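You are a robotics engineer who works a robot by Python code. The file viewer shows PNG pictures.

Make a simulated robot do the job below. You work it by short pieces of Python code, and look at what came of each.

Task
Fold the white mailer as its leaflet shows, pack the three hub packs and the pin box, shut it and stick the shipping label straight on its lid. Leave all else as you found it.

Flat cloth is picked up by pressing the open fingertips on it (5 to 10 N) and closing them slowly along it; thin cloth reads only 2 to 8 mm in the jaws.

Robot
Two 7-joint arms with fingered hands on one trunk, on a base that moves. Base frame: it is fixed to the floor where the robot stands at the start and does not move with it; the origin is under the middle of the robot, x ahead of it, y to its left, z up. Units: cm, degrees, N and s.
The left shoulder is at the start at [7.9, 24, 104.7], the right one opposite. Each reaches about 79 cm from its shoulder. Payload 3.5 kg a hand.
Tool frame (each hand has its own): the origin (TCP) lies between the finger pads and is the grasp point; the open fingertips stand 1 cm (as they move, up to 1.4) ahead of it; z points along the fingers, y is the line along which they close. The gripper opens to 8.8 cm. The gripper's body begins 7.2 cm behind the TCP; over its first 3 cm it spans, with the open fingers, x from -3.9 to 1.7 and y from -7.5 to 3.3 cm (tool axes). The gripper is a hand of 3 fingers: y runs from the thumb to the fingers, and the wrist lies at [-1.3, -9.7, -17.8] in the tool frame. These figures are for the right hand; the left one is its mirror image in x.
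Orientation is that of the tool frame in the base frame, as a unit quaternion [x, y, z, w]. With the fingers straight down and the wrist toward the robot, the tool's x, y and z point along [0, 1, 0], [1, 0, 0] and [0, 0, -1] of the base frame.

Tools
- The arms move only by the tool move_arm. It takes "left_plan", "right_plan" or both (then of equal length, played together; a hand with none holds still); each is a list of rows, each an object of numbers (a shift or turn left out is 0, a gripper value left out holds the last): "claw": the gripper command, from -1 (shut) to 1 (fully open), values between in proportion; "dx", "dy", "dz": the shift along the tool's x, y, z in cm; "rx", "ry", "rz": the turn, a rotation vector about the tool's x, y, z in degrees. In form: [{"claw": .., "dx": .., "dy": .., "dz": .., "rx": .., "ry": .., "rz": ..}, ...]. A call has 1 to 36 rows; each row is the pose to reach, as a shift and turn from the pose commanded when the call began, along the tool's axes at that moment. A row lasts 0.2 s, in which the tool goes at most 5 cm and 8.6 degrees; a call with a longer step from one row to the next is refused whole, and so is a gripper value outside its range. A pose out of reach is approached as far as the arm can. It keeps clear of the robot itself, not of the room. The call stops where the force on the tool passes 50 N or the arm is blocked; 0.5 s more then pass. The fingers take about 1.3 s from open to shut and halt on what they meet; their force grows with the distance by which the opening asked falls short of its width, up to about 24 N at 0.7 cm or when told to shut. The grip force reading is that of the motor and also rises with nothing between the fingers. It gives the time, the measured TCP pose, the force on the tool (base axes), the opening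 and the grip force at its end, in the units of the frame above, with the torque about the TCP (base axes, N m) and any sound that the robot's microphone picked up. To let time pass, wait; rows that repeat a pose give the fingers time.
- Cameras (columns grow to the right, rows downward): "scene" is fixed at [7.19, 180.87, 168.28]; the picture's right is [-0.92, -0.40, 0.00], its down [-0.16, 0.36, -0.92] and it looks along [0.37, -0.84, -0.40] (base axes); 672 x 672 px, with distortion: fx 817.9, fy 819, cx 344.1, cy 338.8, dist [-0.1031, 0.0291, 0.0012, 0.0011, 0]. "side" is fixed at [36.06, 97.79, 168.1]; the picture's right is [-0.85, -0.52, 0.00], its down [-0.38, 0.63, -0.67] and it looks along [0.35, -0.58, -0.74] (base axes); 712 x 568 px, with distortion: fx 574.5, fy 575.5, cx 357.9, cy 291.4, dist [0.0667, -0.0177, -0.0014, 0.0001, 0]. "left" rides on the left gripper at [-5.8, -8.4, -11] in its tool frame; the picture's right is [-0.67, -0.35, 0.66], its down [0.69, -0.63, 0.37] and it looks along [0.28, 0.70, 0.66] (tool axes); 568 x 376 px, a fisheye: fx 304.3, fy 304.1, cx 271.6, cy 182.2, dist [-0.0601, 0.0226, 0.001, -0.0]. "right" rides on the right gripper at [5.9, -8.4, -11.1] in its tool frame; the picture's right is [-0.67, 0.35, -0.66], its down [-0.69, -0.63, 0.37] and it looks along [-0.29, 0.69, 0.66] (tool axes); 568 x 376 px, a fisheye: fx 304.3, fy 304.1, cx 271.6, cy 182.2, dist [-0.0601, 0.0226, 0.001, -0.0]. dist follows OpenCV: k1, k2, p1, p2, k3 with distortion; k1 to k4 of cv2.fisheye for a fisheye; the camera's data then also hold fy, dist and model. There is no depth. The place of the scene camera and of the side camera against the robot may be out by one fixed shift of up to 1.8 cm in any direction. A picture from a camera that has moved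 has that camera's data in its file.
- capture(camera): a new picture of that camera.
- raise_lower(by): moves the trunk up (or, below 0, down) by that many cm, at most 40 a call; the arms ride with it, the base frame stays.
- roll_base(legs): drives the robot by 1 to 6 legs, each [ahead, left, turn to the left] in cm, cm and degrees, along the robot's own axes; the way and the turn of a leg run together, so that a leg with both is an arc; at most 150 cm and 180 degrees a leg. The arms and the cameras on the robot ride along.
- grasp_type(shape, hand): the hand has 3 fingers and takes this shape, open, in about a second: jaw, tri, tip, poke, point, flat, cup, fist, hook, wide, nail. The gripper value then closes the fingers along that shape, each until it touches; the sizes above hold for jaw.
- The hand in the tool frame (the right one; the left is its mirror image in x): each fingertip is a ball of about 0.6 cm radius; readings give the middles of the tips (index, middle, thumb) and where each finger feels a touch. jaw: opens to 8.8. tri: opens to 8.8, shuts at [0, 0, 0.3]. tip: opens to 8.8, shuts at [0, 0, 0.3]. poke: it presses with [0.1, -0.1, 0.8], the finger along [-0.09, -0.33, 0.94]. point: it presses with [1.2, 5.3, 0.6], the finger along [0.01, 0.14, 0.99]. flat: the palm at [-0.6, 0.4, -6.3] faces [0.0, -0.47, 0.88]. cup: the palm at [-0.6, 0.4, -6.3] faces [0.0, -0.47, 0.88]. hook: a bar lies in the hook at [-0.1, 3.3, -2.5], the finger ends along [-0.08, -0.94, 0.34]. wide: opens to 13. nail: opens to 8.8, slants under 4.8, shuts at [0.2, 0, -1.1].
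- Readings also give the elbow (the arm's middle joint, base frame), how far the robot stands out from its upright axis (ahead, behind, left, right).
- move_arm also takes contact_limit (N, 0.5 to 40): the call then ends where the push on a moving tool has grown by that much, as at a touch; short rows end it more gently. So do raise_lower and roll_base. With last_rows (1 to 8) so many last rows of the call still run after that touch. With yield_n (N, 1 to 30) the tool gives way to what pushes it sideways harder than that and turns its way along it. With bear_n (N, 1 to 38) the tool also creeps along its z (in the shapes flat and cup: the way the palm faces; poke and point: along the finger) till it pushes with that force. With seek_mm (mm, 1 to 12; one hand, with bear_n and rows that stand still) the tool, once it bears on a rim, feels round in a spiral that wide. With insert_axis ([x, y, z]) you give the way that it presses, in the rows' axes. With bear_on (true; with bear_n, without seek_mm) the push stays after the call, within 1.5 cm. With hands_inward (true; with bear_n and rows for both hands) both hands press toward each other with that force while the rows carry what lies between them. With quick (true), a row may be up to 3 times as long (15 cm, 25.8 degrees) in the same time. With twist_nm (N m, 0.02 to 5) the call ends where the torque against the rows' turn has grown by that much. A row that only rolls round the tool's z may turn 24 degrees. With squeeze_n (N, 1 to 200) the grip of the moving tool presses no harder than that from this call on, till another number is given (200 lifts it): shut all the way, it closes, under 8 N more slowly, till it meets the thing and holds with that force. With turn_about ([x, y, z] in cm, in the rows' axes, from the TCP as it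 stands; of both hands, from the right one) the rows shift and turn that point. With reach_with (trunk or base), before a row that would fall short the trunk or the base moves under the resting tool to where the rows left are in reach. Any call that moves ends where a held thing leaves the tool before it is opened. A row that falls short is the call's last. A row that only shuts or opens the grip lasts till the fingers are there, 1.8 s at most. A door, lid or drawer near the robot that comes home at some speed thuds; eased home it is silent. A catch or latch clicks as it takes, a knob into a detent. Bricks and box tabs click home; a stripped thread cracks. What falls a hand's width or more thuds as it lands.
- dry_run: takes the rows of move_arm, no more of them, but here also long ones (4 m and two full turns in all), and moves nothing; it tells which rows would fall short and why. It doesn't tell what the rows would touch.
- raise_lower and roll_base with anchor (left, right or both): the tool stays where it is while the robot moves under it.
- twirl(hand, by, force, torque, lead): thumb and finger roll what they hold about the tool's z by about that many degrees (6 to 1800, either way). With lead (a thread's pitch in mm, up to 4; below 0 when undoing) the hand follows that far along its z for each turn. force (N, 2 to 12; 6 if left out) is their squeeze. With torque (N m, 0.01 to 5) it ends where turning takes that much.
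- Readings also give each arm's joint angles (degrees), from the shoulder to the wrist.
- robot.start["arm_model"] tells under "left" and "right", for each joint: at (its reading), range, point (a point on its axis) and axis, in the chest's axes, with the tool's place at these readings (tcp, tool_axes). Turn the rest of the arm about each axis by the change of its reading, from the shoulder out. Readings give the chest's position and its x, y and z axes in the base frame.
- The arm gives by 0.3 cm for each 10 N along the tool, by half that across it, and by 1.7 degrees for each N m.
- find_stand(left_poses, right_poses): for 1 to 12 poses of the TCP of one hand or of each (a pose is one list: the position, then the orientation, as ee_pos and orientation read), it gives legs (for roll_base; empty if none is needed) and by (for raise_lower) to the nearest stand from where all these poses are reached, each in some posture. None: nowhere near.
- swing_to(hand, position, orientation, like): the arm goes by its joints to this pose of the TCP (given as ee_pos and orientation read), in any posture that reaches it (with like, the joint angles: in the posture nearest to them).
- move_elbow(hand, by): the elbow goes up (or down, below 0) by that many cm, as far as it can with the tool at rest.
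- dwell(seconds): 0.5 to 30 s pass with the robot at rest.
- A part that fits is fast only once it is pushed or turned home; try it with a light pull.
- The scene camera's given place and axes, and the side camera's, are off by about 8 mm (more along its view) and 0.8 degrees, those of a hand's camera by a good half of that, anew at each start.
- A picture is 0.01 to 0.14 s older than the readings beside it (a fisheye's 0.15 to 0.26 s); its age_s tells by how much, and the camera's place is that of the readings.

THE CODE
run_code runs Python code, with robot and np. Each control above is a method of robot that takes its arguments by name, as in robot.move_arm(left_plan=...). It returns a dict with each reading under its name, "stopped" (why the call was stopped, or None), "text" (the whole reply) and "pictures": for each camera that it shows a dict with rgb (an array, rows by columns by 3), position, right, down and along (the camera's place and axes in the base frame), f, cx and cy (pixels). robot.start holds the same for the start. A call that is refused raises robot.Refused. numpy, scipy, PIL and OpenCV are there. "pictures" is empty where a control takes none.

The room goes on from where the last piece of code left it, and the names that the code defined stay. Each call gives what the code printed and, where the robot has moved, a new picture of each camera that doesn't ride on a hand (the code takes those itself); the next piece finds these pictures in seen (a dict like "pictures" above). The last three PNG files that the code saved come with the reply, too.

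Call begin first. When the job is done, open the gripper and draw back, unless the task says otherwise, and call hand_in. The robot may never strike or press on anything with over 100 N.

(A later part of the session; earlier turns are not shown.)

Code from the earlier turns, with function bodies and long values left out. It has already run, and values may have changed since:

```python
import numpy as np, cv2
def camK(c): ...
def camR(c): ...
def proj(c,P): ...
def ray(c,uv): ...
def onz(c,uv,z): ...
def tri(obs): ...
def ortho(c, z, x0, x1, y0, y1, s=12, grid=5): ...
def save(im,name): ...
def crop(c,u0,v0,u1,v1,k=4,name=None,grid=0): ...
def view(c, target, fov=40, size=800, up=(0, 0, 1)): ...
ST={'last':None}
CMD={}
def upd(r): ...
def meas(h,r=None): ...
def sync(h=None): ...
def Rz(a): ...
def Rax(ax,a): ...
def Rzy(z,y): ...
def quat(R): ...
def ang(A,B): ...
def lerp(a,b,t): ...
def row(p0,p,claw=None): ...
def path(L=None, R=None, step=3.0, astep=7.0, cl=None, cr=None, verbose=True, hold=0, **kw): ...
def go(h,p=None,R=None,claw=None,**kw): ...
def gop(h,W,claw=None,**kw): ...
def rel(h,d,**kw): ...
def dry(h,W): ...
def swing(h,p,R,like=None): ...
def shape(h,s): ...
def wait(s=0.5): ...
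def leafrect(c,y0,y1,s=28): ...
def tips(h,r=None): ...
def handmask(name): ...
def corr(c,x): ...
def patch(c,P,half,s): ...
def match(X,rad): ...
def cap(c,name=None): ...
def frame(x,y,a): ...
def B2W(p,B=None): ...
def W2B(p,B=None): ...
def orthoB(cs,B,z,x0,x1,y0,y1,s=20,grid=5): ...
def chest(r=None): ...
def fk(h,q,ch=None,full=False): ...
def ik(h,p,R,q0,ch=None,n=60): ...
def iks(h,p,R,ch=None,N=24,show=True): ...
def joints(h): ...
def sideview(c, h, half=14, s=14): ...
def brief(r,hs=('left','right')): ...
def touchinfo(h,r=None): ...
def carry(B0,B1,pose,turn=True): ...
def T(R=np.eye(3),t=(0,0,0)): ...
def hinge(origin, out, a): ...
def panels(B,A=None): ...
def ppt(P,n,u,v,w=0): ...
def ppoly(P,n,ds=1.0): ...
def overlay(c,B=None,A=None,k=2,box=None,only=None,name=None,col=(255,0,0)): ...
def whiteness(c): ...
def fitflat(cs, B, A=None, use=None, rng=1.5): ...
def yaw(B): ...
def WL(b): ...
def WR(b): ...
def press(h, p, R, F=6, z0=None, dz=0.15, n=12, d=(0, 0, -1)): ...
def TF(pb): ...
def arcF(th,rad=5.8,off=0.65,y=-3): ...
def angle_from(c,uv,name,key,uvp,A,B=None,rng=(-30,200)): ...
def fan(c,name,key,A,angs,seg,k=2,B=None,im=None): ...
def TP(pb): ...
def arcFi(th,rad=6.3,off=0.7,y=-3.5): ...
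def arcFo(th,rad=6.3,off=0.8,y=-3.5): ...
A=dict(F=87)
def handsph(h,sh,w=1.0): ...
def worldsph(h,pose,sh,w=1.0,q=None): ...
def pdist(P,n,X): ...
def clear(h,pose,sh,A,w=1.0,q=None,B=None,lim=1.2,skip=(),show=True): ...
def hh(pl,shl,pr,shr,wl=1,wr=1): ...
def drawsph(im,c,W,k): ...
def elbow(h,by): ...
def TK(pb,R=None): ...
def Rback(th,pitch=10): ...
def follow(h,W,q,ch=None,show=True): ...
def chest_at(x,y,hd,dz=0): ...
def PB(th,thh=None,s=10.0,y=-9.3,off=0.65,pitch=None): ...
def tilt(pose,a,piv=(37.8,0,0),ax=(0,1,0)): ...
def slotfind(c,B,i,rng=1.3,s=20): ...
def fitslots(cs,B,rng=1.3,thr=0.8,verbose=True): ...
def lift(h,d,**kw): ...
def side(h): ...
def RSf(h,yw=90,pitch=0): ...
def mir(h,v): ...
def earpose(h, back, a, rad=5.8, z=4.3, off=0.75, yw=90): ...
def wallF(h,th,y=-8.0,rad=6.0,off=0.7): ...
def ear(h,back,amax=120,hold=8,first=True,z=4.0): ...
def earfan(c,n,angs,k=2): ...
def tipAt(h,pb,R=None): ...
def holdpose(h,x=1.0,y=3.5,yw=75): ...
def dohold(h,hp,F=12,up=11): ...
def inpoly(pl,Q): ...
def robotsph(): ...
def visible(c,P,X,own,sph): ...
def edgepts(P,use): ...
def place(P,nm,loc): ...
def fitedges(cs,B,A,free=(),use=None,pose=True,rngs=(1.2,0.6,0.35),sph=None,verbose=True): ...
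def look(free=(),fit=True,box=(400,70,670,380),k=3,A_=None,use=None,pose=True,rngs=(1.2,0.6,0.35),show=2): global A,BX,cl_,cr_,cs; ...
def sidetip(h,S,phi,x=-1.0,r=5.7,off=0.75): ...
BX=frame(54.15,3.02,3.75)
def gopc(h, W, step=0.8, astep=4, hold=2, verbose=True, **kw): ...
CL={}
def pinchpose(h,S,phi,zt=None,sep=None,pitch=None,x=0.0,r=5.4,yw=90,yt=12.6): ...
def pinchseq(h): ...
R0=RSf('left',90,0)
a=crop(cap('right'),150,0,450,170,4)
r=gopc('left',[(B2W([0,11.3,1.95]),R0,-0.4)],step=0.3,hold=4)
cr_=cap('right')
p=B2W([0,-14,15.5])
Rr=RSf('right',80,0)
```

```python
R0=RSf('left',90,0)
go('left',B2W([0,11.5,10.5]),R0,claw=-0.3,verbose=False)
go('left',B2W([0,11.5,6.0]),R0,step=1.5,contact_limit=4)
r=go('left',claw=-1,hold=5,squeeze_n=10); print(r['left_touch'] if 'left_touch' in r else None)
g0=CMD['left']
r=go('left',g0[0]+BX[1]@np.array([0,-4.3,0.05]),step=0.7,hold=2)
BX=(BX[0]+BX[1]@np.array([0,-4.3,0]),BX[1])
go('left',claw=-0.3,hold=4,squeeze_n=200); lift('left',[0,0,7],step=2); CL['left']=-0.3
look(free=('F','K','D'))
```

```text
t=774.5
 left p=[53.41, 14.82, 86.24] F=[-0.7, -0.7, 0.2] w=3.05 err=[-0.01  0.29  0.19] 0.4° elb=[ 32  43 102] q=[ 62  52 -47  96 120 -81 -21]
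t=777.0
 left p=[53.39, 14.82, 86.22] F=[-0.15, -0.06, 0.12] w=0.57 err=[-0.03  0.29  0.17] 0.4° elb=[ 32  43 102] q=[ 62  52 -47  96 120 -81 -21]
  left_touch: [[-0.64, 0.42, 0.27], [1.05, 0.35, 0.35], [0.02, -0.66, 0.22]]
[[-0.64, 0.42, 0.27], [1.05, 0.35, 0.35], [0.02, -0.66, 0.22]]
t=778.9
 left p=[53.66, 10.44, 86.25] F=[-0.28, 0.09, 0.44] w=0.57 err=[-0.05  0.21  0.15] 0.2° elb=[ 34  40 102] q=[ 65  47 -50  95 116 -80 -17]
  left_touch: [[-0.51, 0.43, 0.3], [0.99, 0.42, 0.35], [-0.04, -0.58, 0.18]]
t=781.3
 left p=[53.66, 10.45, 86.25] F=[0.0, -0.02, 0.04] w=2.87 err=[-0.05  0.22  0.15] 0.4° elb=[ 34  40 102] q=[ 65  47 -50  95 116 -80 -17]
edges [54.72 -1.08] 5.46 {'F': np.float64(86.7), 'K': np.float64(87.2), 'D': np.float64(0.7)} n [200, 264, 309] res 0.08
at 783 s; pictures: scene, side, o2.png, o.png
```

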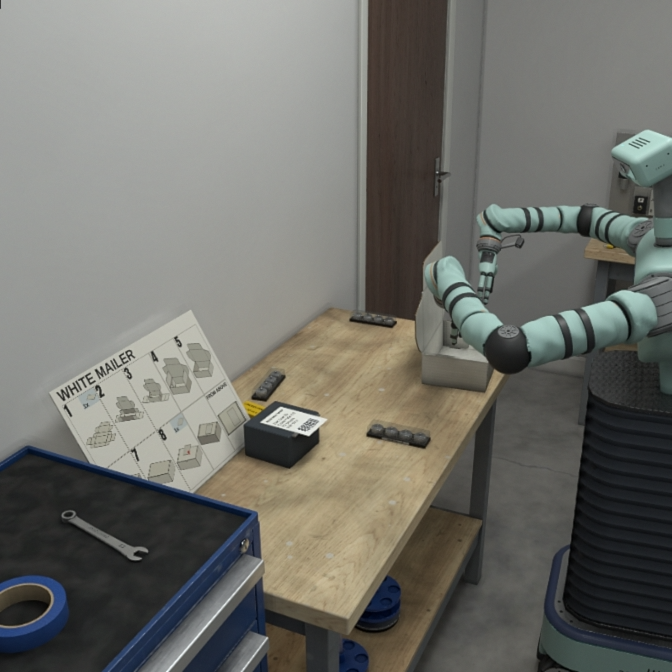

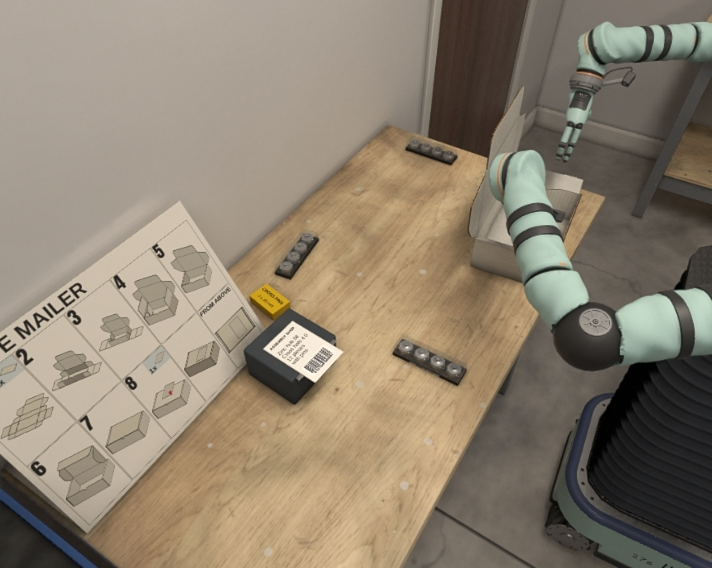

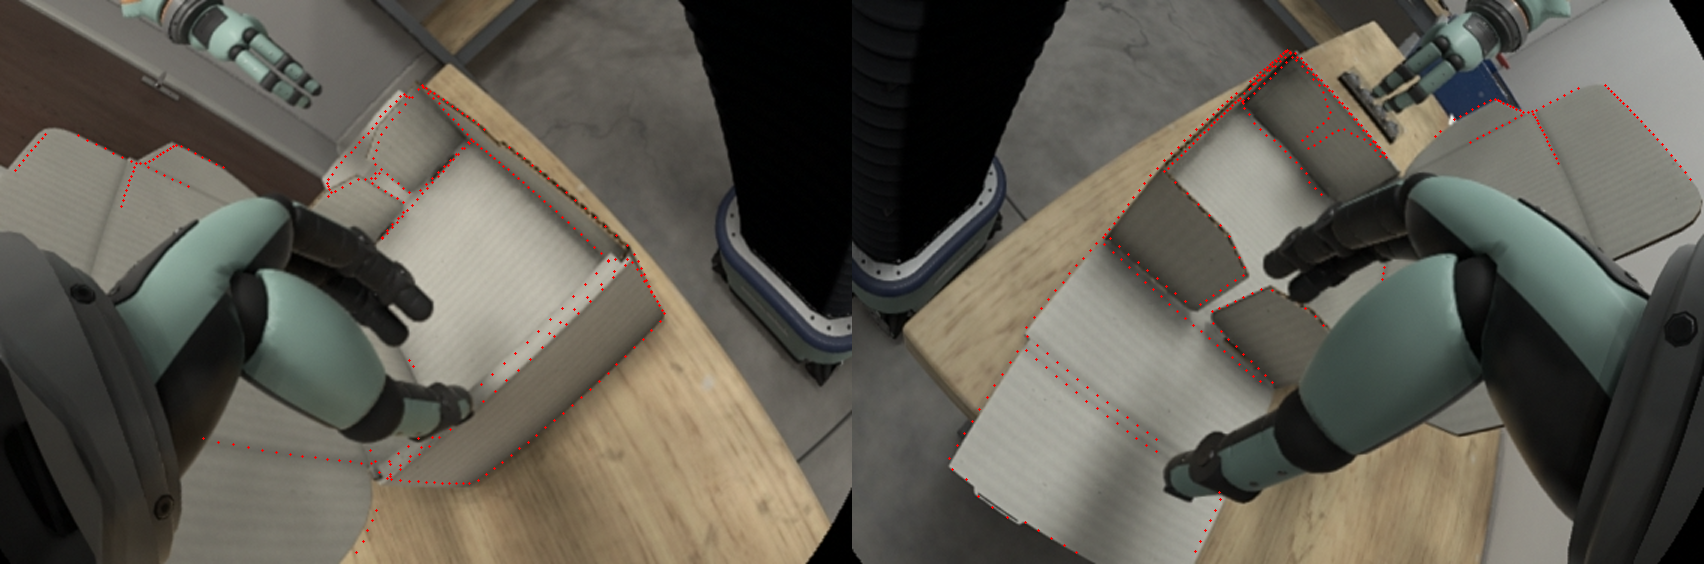

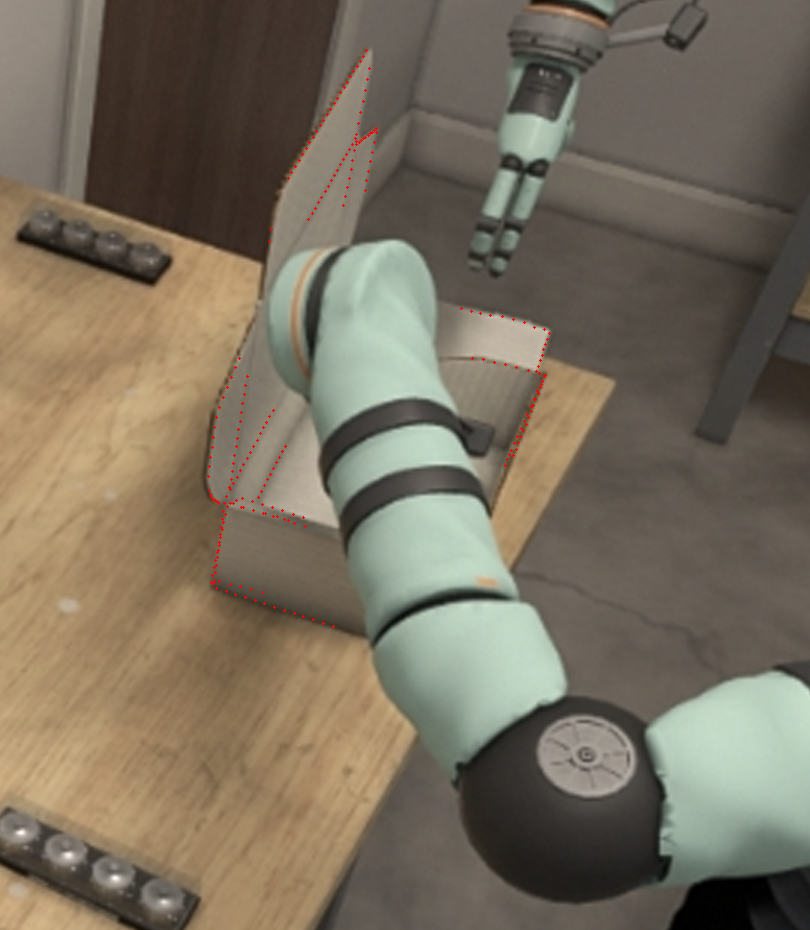

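```python
save(orthoB([cr_],BX,0.1,-14,12,-34,-6,25,2),'a.png')
hp=holdpose('left',0.5,3.5,65)
q,e,_=ik('left',hp[0],hp[1],joints('left')); print(q.round(0),e)
clear('left',hp,'jaw',A,0.85,q,lim=1.5)
clear('left',(hp[0]+[0,0,5],hp[1]),'jaw',A,0.85,None,lim=1.5)
h='right'
W=[tipAt(h,[-4,-31,6],RSf(h,90,-8)),tipAt(h,[-4,-31,-0.8],RSf(h,90,-8)),tipAt(h,[-4,-26.6,-0.8],RSf(h,90,-8)),tipAt(h,[-4,-26.3,1.0],RSf(h,90,-8))]
seqS=[(10,5,-4,-8),(18,12,-3.5,-8),(28,18,-3,-8),(38,24,-2.5,-8),(46,26,-2,-8),(58,30,-1.5,-8),(70,32,-1,-8),(80,34,-1,-8),(86,38,-0.5,-8),(89,45,0,-6),(90,60,0,-2),(90,75,0,3),(90,90,0,8),(90,105,0,14),(90,115,0,20),(90,128,0,28)]
W2=[tipAt(h,sidetip(h,S,ph,x=x),RSf(h,90,pt)) for S,ph,x,pt in seqS]
q=joints(h)
for i,w in enumerate(W+W2):
    q,e,pts=ik(h,w[0],w[1],q)
    S,ph=(0,0) if i<4 else seqS[i-4][:2]
    c=clear(h,w,'flat',dict(A,SR=S,RR=ph/2,IR=ph/2),q=q,lim=0.6,show=False)
    print(i,W2B(w[0]).round(1),q.round(0),round(e,2),c,hh(hp,'jaw',w,'flat',0.85))
```

```text
[ 64.  37. -58.  96.  80. -64.  19.] 3.491489569643645e-14
left {'B:i2': 0.1, 'B:m2': 0.0, 'B:t2': -0.1, 'table:i2': 0.4, 'table:m2': 0.3, 'table:t2': 0.2}
left {}
0 [ -4.9 -39.6   3.2] [  34.   64.  -10.   66.  149. -121.  -53.] 0.0 {} (29.8, 'm1', 'm2')
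1 [ -4.9 -39.6  -3.6] [  33.   54.   -5.   58.  138. -122.  -60.] 0.0 {'table:i2': -1.0, 'table:m2': -1.3, 'table:t2': 0.4} (29.9, 'i2', 'm2')
2 [ -4.9 -35.2  -3.6] [  30.   53.   -7.   68.  136. -115.  -56.] 0.0 {'IR:i2': -0.5, 'IR:m2': -0.7, 'table:i2': -1.0, 'table:m2': -1.3, 'table:t2': 0.4} (25.6, 'i2', 'm2')
3 [ -4.9 -34.9  -1.8] [  30.   55.   -7.   71.  138. -115.  -54.] 0.0 {'IR:i2': 0.6, 'IR:m2': 0.2, 'table:m2': 0.4} (25.2, 'i2', 'm2')
4 [ -4.9 -34.6  -0.4] [  30.   57.   -8.   74.  140. -114.  -52.] 0.0 {'IR:i2': -0.6, 'IR:m2': -0.6} (24.9, 'i2', 'm2')
5 [ -4.4 -33.9   2.2] [  32.   59.   -9.   76.  142. -114.  -48.] 0.0 {'IR:i2': -0.1, 'IR:m2': -0.4} (24.1, 'm1', 'm2')
6 [ -3.9 -32.4   5. ] [  34.   61.  -10.   80.  144. -113.  -44.] 0.0 {'IR:i2': 0.3, 'IR:m2': 0.1} (22.8, 'm1', 'm2')
7 [ -3.4 -30.4   7.4] [  36.   63.  -12.   84.  145. -112.  -40.] 0.0 {'IR:i2': 0.5, 'IR:m2': 0.1} (21.3, 'm1', 'm2')
8 [ -2.9 -28.7   8.8] [  39.   63.  -13.   86.  145. -110.  -37.] 0.0 {'IR:m2': 0.1} (20.0, 'm1', 'm2')
9 [ -2.4 -25.8  10.3] [  42.   62.  -15.   89.  143. -108.  -33.] 0.0 {'IR:m2': 0.1} (17.6, 'i1', 'm2')
10 [ -1.9 -22.7  11.2] [  44.   60.  -17.   91.  141. -106.  -29.] 0.0 {'IR:m2': 0.1} (15.0, 'i1', 'm2')
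11 [ -1.9 -20.1  11.3] [  46.   58.  -19.   94.  138. -103.  -27.] 0.0 {'IR:m2': 0.1} (12.7, 'i1', 'm2')
12 [ -1.4 -18.2  11. ] [  48.   56.  -21.   94.  136. -101.  -25.] 0.0 {'IR:m2': 0.1} (10.9, 'i1', 'm2')
13 [ -0.9 -17.   10.8] [  50.   55.  -24.   94.  133. -100.  -24.] 0.0 {'IR:m2': 0.1} (9.4, 'i1', 'm2')
14 [ -0.9 -15.8  10.2] [ 53.  56. -29.  96. 130. -98. -22.] 0.0 {'IR:m2': 0.1} (7.6, 'i1', 'm2')
15 [ -0.9 -15.1   9.6] [ 57.  57. -35.  97. 127. -96. -19.] 0.0 {'IR:m2': 0.1} (6.3, 'i1', 'm2')
16 [ -0.9 -14.7   8.9] [ 62.  58. -42.  98. 124. -95. -17.] 0.0 {'IR:m2': 0.1} (5.4, 'i1', 'm2')
17 [ -0.9 -14.6   8.3] [ 67.  58. -50.  98. 122. -94. -14.] 0.0 {'IR:i2': 0.5, 'IR:m2': 0.1} (4.9, 'i1', 'm2')
18 [ -0.9 -14.7   8.2] [ 73.  59. -57.  98. 121. -95. -10.] 0.0 {'IR:i2': 0.5, 'IR:m2': 0.1} (4.9, 'i1', 'm2')
19 [ -0.9 -14.9   8.2] [ 80.  58. -67.  98. 120. -96.  -5.] 0.0 {'IR:i2': 0.4, 'IR:m2': 0.1} (5.0, 'i1', 'm2')
at 783 s; pictures: a.png
```

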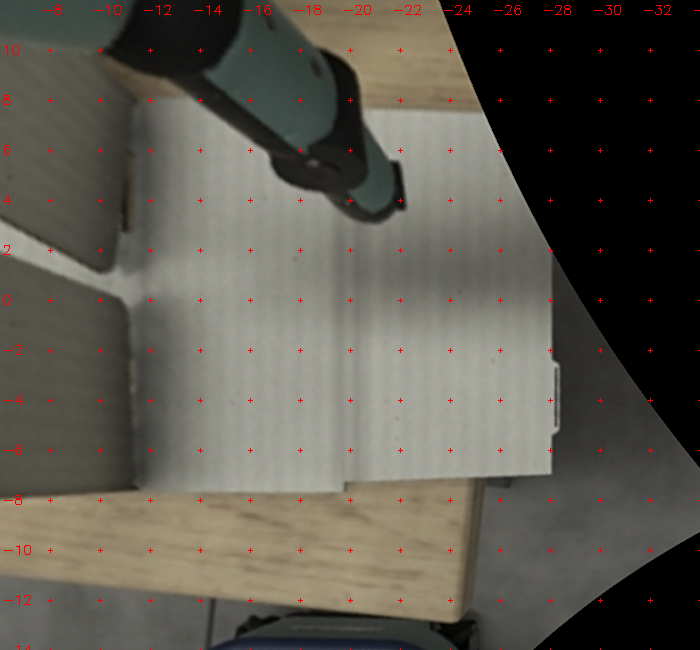

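```python
hp=holdpose('left',0.5,3.5,65)
gop('left',[(B2W([0.3,5,13.5]),hp[1])],claw=0.7,verbose=False)
go('left',hp[0]+[0,0,11],hp[1],verbose=False); go('left',hp[0]+[0,0,1.2],hp[1],step=2,verbose=False,contact_limit=5)
press('left',hp[0],hp[1],F=12); print(W2B(tips('left')).round(1).tolist())
h='right'; Rf=RSf(h,90,-8)
go(h,B2W([-4,-36,9]),Rf,verbose=False); shape(h,'flat')
gop(h,[tipAt(h,[-4,-31.5,6],Rf),tipAt(h,[-4,-31.5,-2.3],Rf)],verbose=False)
gop(h,[tipAt(h,[-4,-26.9,-2.3],Rf),tipAt(h,[-4,-26.8,0.3],Rf),tipAt(h,[-4,-26.2,1.2],Rf)],step=1.0,contact_limit=6)
print(W2B(tips(h)).round(1).tolist())
look(fit=False,A_=dict(SR=8))
```

```text
t=793.5
 left p=[54.95, 2.7, 81.21] F=[0.26, -1.03, 12.61] w=7.27 err=[0.07 0.25 0.61] 0.6° elb=[35 36 99] q=[ 66  38 -60  96  81 -62  20]
  left_touch: [None, [0.76, 4.12, 1.03], [-0.24, -4.92, 0.8]]
[[1.9, -0.4, 1.0], [3.2, 0.4, 0.9], [-1.3, 7.7, 0.9]]
right flat [[0.99, 7.98, -1.98], [-0.93, 8.85, -1.4], [4.33, 4.04, -3.63]] None
t=802.1
 right p=[53.52, -36.07, 79.13] F=[-0.7, -0.5, -1.0] w=0.0 err=[0.37 0.11 0.7 ] 0.4° elb=[ 27 -49 101] q=[ 36  68 -29  73 148 -98 -64]
  left_touch: [None, [0.78, 4.38, 1.01], [-0.31, -5.03, 0.87]]
  right_touch: [None, [-0.88, 7.76, -3.87], None]
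[[-5.5, -27.0, 2.3], [-3.7, -26.1, 1.9], [-7.9, -30.6, 3.6]]
at 802 s; pictures: scene, side, o2.png, o.png
```

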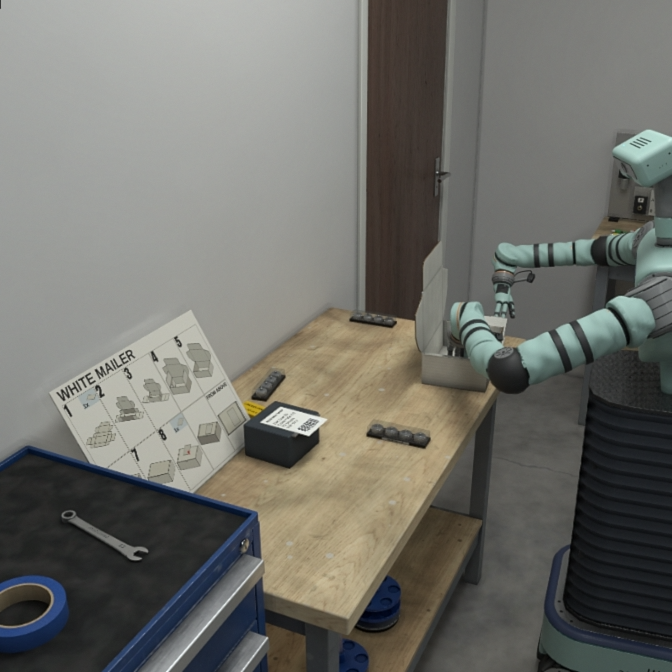

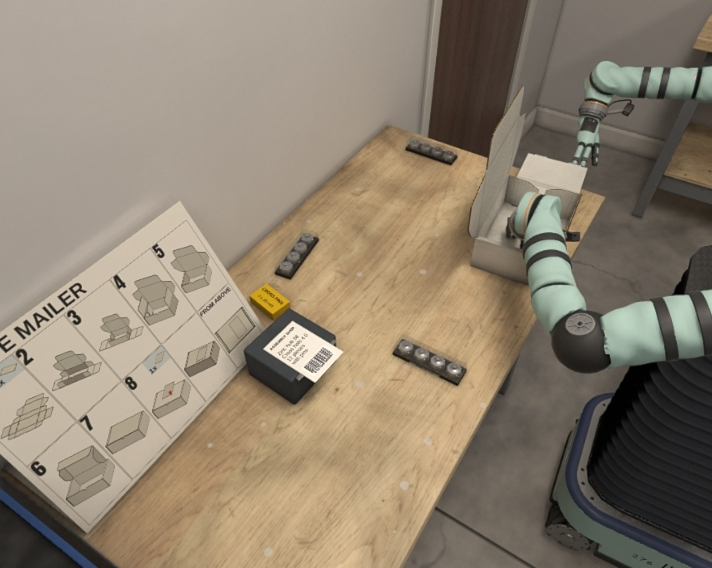

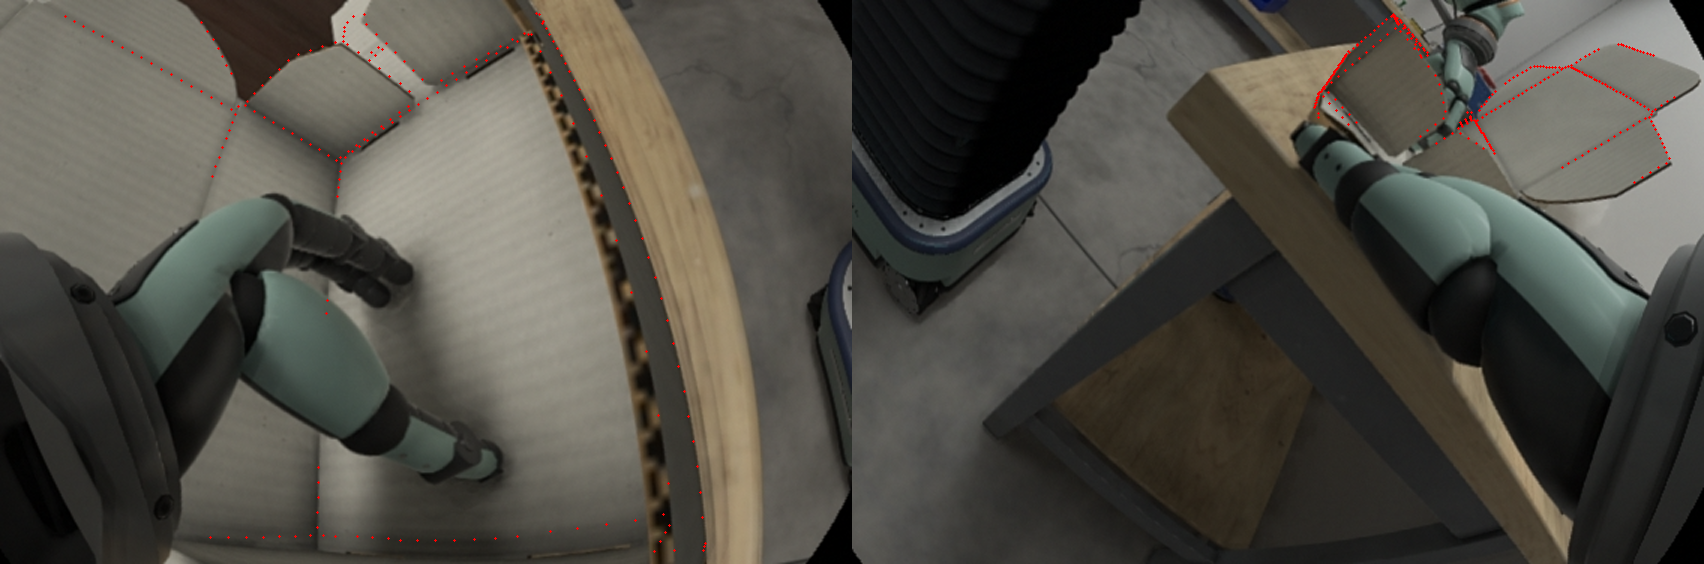

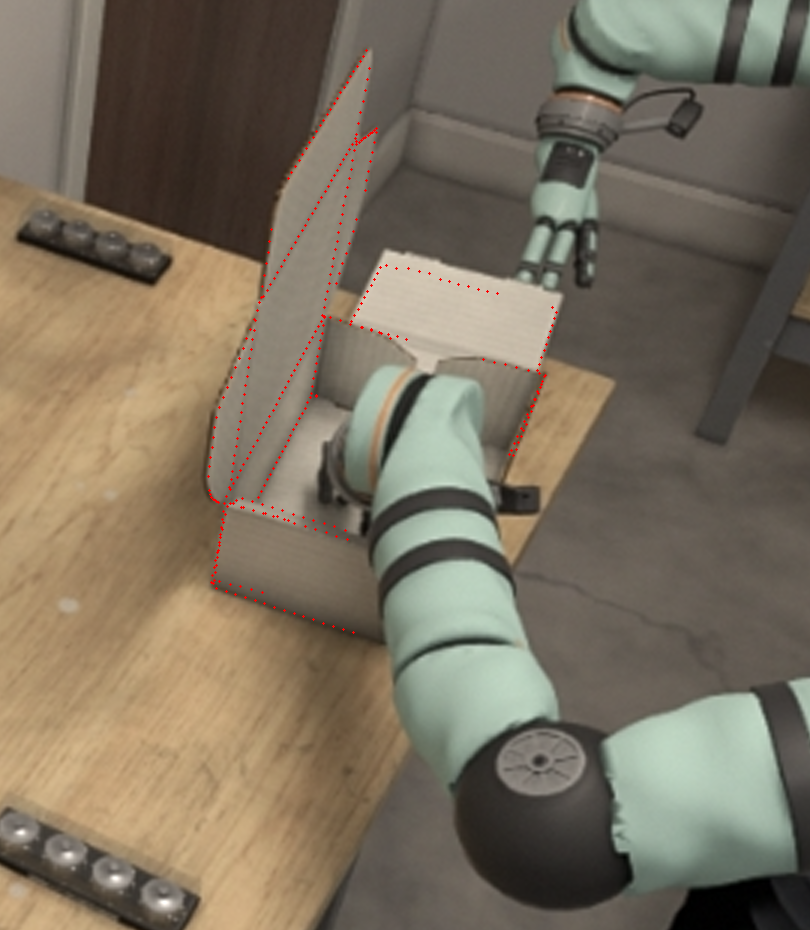

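```python
h='right'; sync(h)
W2=[tipAt(h,sidetip(h,S,ph,x=x),RSf(h,90,pt)) for S,ph,x,pt in seqS]
gop(h,W2[:5],step=1.2,hold=2,contact_limit=10); print(W2B(tips(h)).round(1).tolist())
look(A_=dict(SR=46,RR=13,IR=13),free=('SR','RR'),pose=False,show=0)
gop(h,W2[5:9],step=1.2,hold=2,contact_limit=10); print(W2B(tips(h)).round(1).tolist())
look(A_=dict(SR=86,RR=19,IR=19),free=('SR','RR'),pose=False)
```

```text
t=807.6
 right p=[54.33, -30.08, 88.91] F=[-0.19, -0.75, -0.49] w=0.0 err=[-0.24 -0.11  0.09] 0.5° elb=[ 29 -50 105] q=[ 44  73 -29  87 150 -96 -47]
  left_touch: [None, [0.75, 4.39, 1.05], [-0.27, -5.01, 0.83]]
  right_touch: [None, [-0.75, 9.64, -1.59], None]
[[-4.1, -21.1, 12.0], [-2.3, -20.2, 11.6], [-6.5, -24.7, 13.4]]
edges [54.72 -1.08] 5.46 {'SR': np.float64(47.2), 'RR': np.float64(8.3)} n [316, 160, 211] res 0.08
t=813.0
 right p=[54.96, -19.21, 91.18] F=[0.07, -1.32, 1.14] w=0.0 err=[-0.1   0.16  0.13] 0.3° elb=[ 33 -46 104] q=[ 54  66 -35  95 140 -88 -34]
  left_touch: [None, [0.79, 4.37, 1.01], [-0.32, -5.0, 0.84]]
  right_touch: [None, [-0.73, 9.7, -1.83], None]
[[-2.4, -10.4, 14.4], [-0.5, -9.4, 14.3], [-4.9, -13.9, 15.7]]
edges [54.72 -1.08] 5.46 {'SR': np.float64(90.3), 'RR': np.float64(8.4)} n [343, 181, 195] res 0.11
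at 813 s; pictures: scene, side, o2.png, o.png
```

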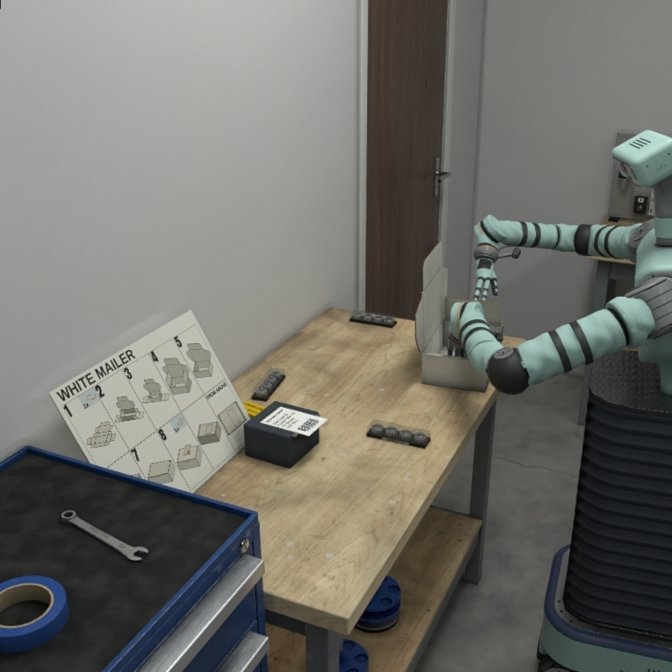

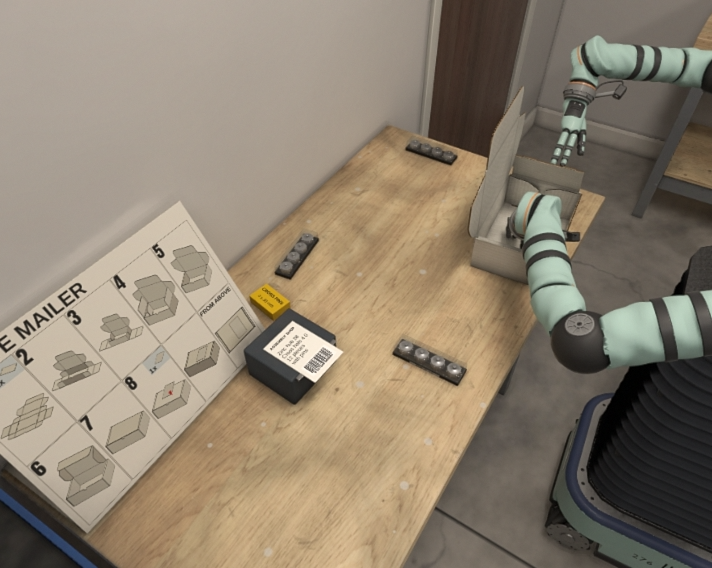

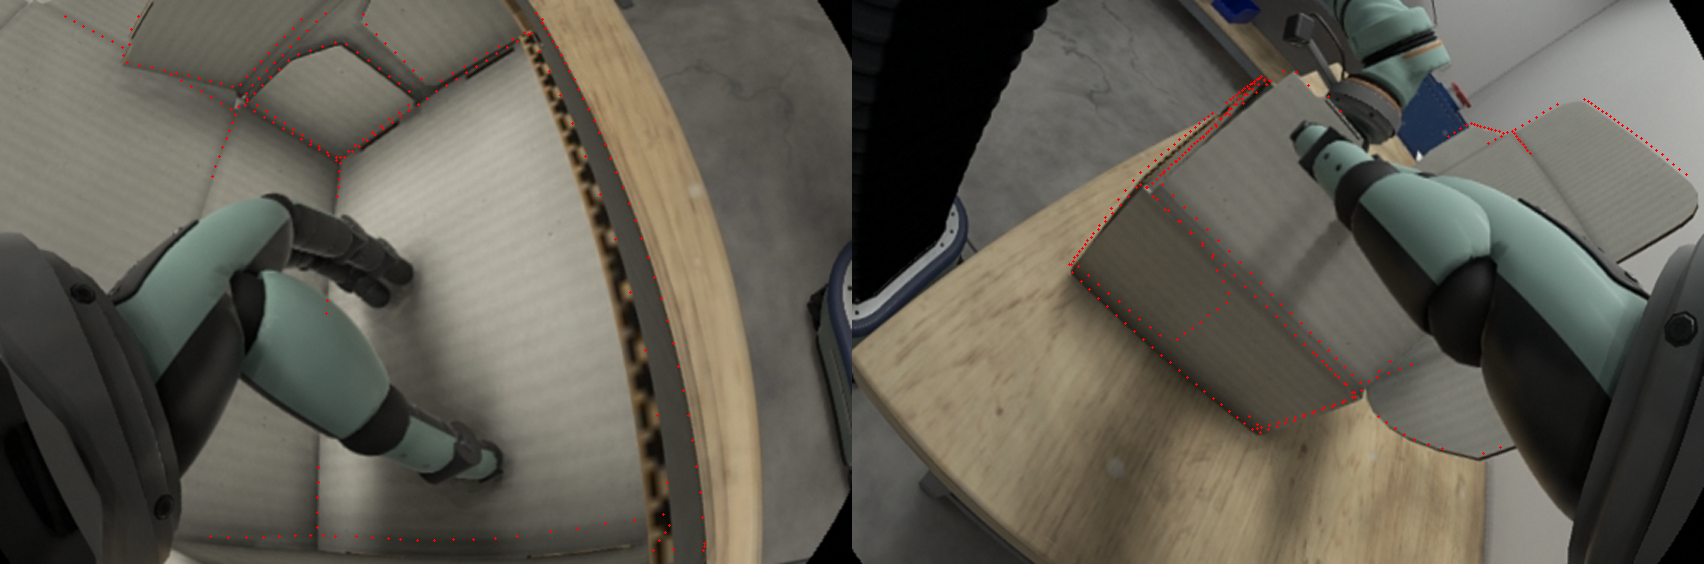

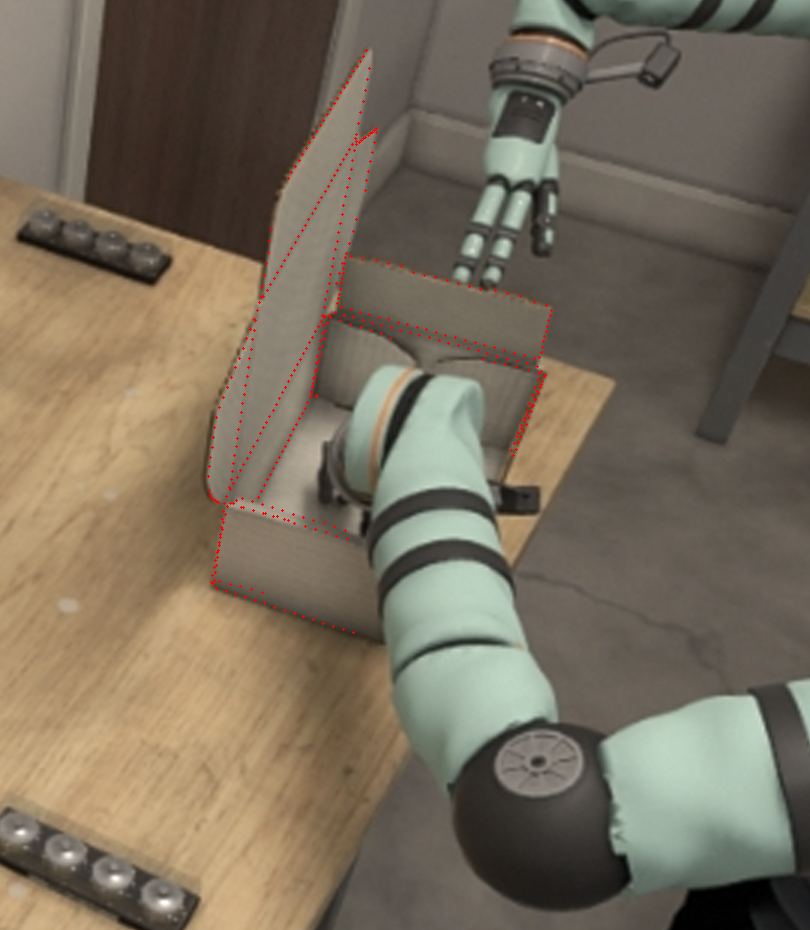

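```python
gop(h,W2[9:13],step=1.0,astep=4,hold=2,contact_limit=10); print(W2B(tips(h)).round(1).tolist())
look(A_=dict(SR=90,RR=45,IR=45),free=('SR','RR'),pose=False,show=0)
gop(h,W2[13:],step=0.8,astep=4,hold=2,contact_limit=10); print(W2B(tips(h)).round(1).tolist())
look(A_=dict(SR=90,RR=64,IR=64),free=('SR','RR'),pose=False)
```

```text
t=815.4
 right p=[54.98, -15.64, 89.06] F=[-0.78, -1.16, 1.41] w=0.0 err=[-0.24  0.16  0.08] 0.4° elb=[ 37 -43 105] q=[ 64  60 -47  98 126 -91 -18]
  left_touch: [None, [0.88, 4.46, 0.92], [-0.36, -5.06, 0.81]]
  right_touch: [None, [-1.02, 9.01, -1.23], None]
[[-2.1, -6.2, 10.0], [-0.1, -5.6, 9.5], [-4.5, -9.3, 12.3]]
edges [54.72 -1.08] 5.46 {'SR': np.float64(90.9), 'RR': np.float64(40.4)} n [295, 165, 245] res 0.07
t=817.4
 right p=[55.04, -15.92, 88.32] F=[0.29, 1.72, 1.31] w=0.0 err=[-0.2   0.06  0.08] 0.3° elb=[ 40 -39 108] q=[  76   56  -60   99  120 -102   -2]
  left_touch: [None, [0.79, 4.44, 0.97], [-0.32, -4.93, 0.77]]
  right_touch: [None, [-0.9, 8.9, -1.07], None]
[[-2.0, -6.7, 6.4], [-0.1, -6.2, 5.5], [-4.5, -8.8, 9.5]]
edges [54.72 -1.08] 5.46 {'SR': np.float64(88.0), 'RR': np.float64(65.8)} n [299, 115, 166] res 0.08
at 817 s; pictures: scene, side, o2.png, o.png
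```

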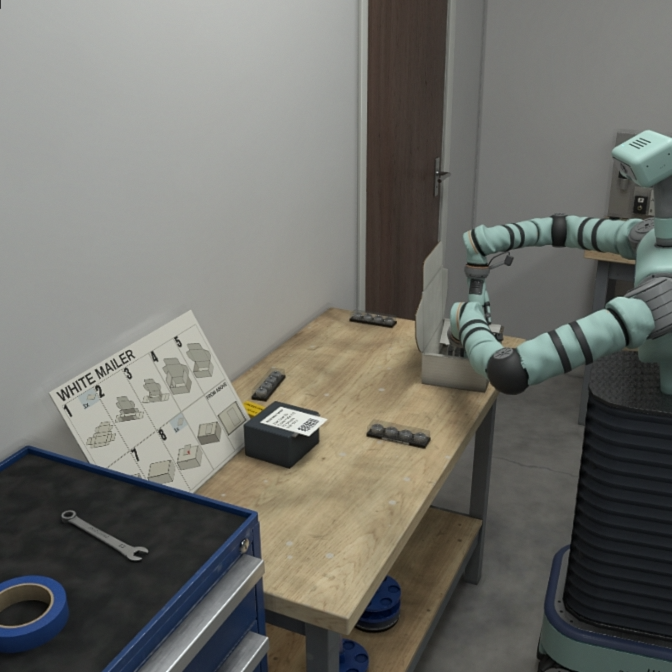

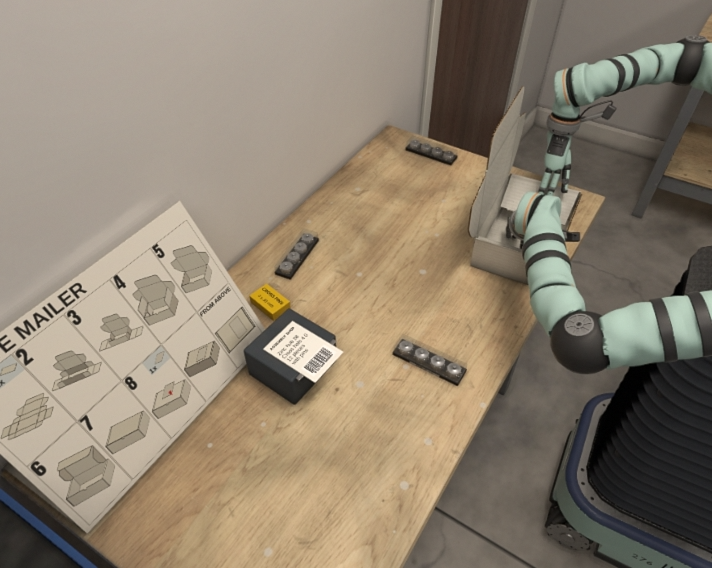

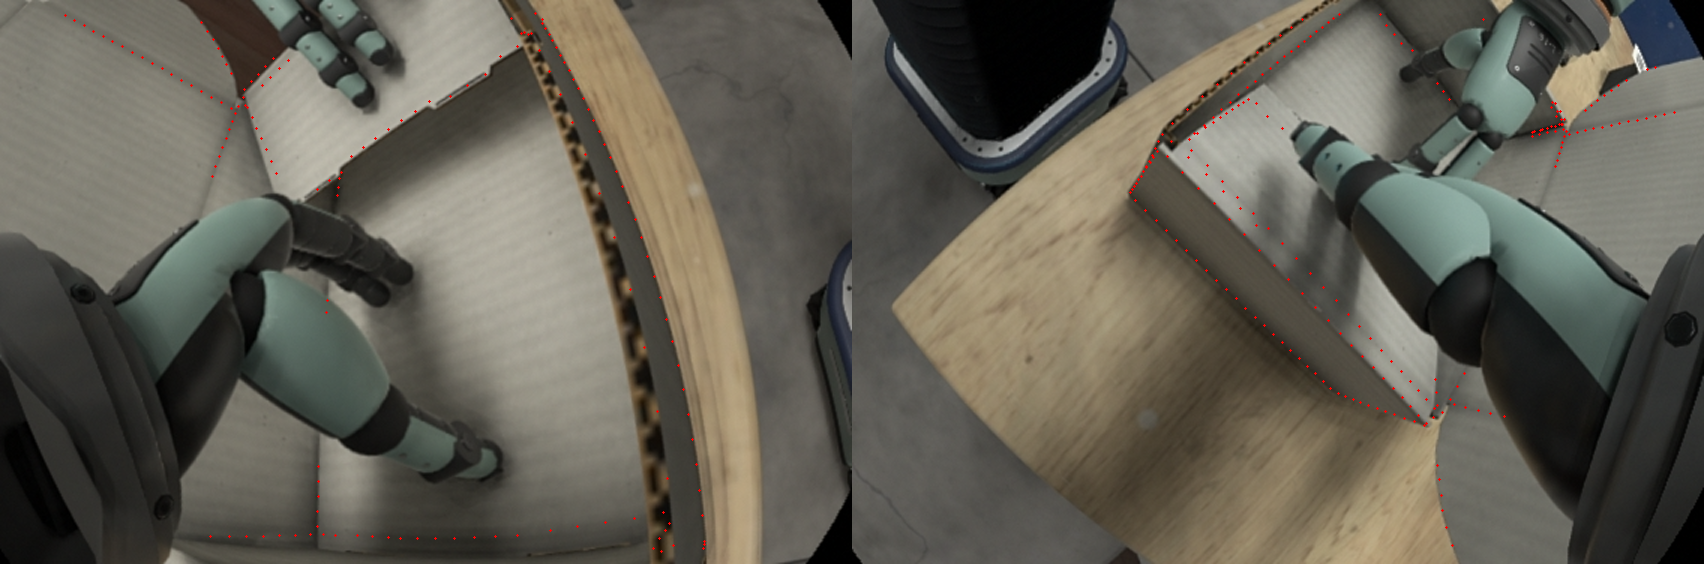

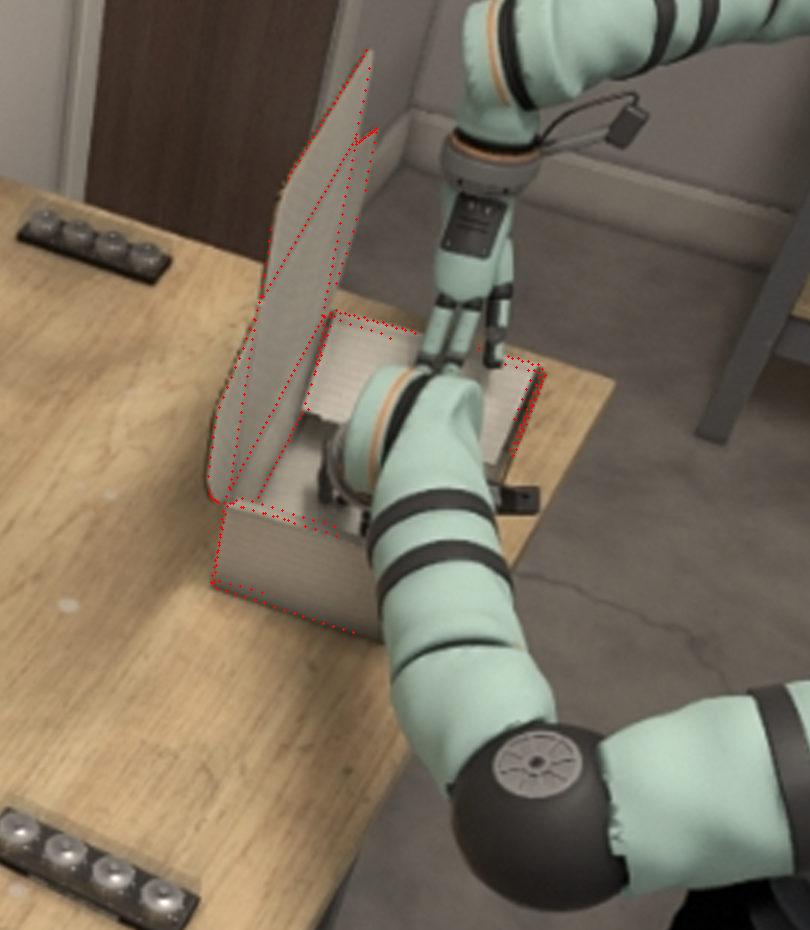

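```python
wait(15)
gop(h,[W2[14],W2[13],W2[12],W2[11],W2[10],tipAt(h,[0,-12,16.5],RSf(h,90,-6)),tipAt(h,[0,-15,18],RSf(h,90,-8))],step=1.2,astep=5)
wait(1)
look(A_=dict(SR=68,RR=45,IR=45),free=('SR','RR'),pose=False,rngs=(2,1.2,0.6,0.35))
```

```text
t=836.2
 right p=[55.9, -24.82, 95.12] F=[-0.3, 0.1, 0.3] w=0.0 err=[-0.17 -0.17 -0.11] 0.3° elb=[ 32 -48 107] q=[ 56  72 -34  89 151 -96 -36]
  left_touch: [None, [0.8, 4.4, 1.03], [-0.19, -5.03, 0.82]]
edges [54.72 -1.08] 5.46 {'SR': np.float64(66.7), 'RR': np.float64(47.4)} n [309, 178, 245] res 0.10
at 837 s; pictures: scene, side, o2.png, o.png
```

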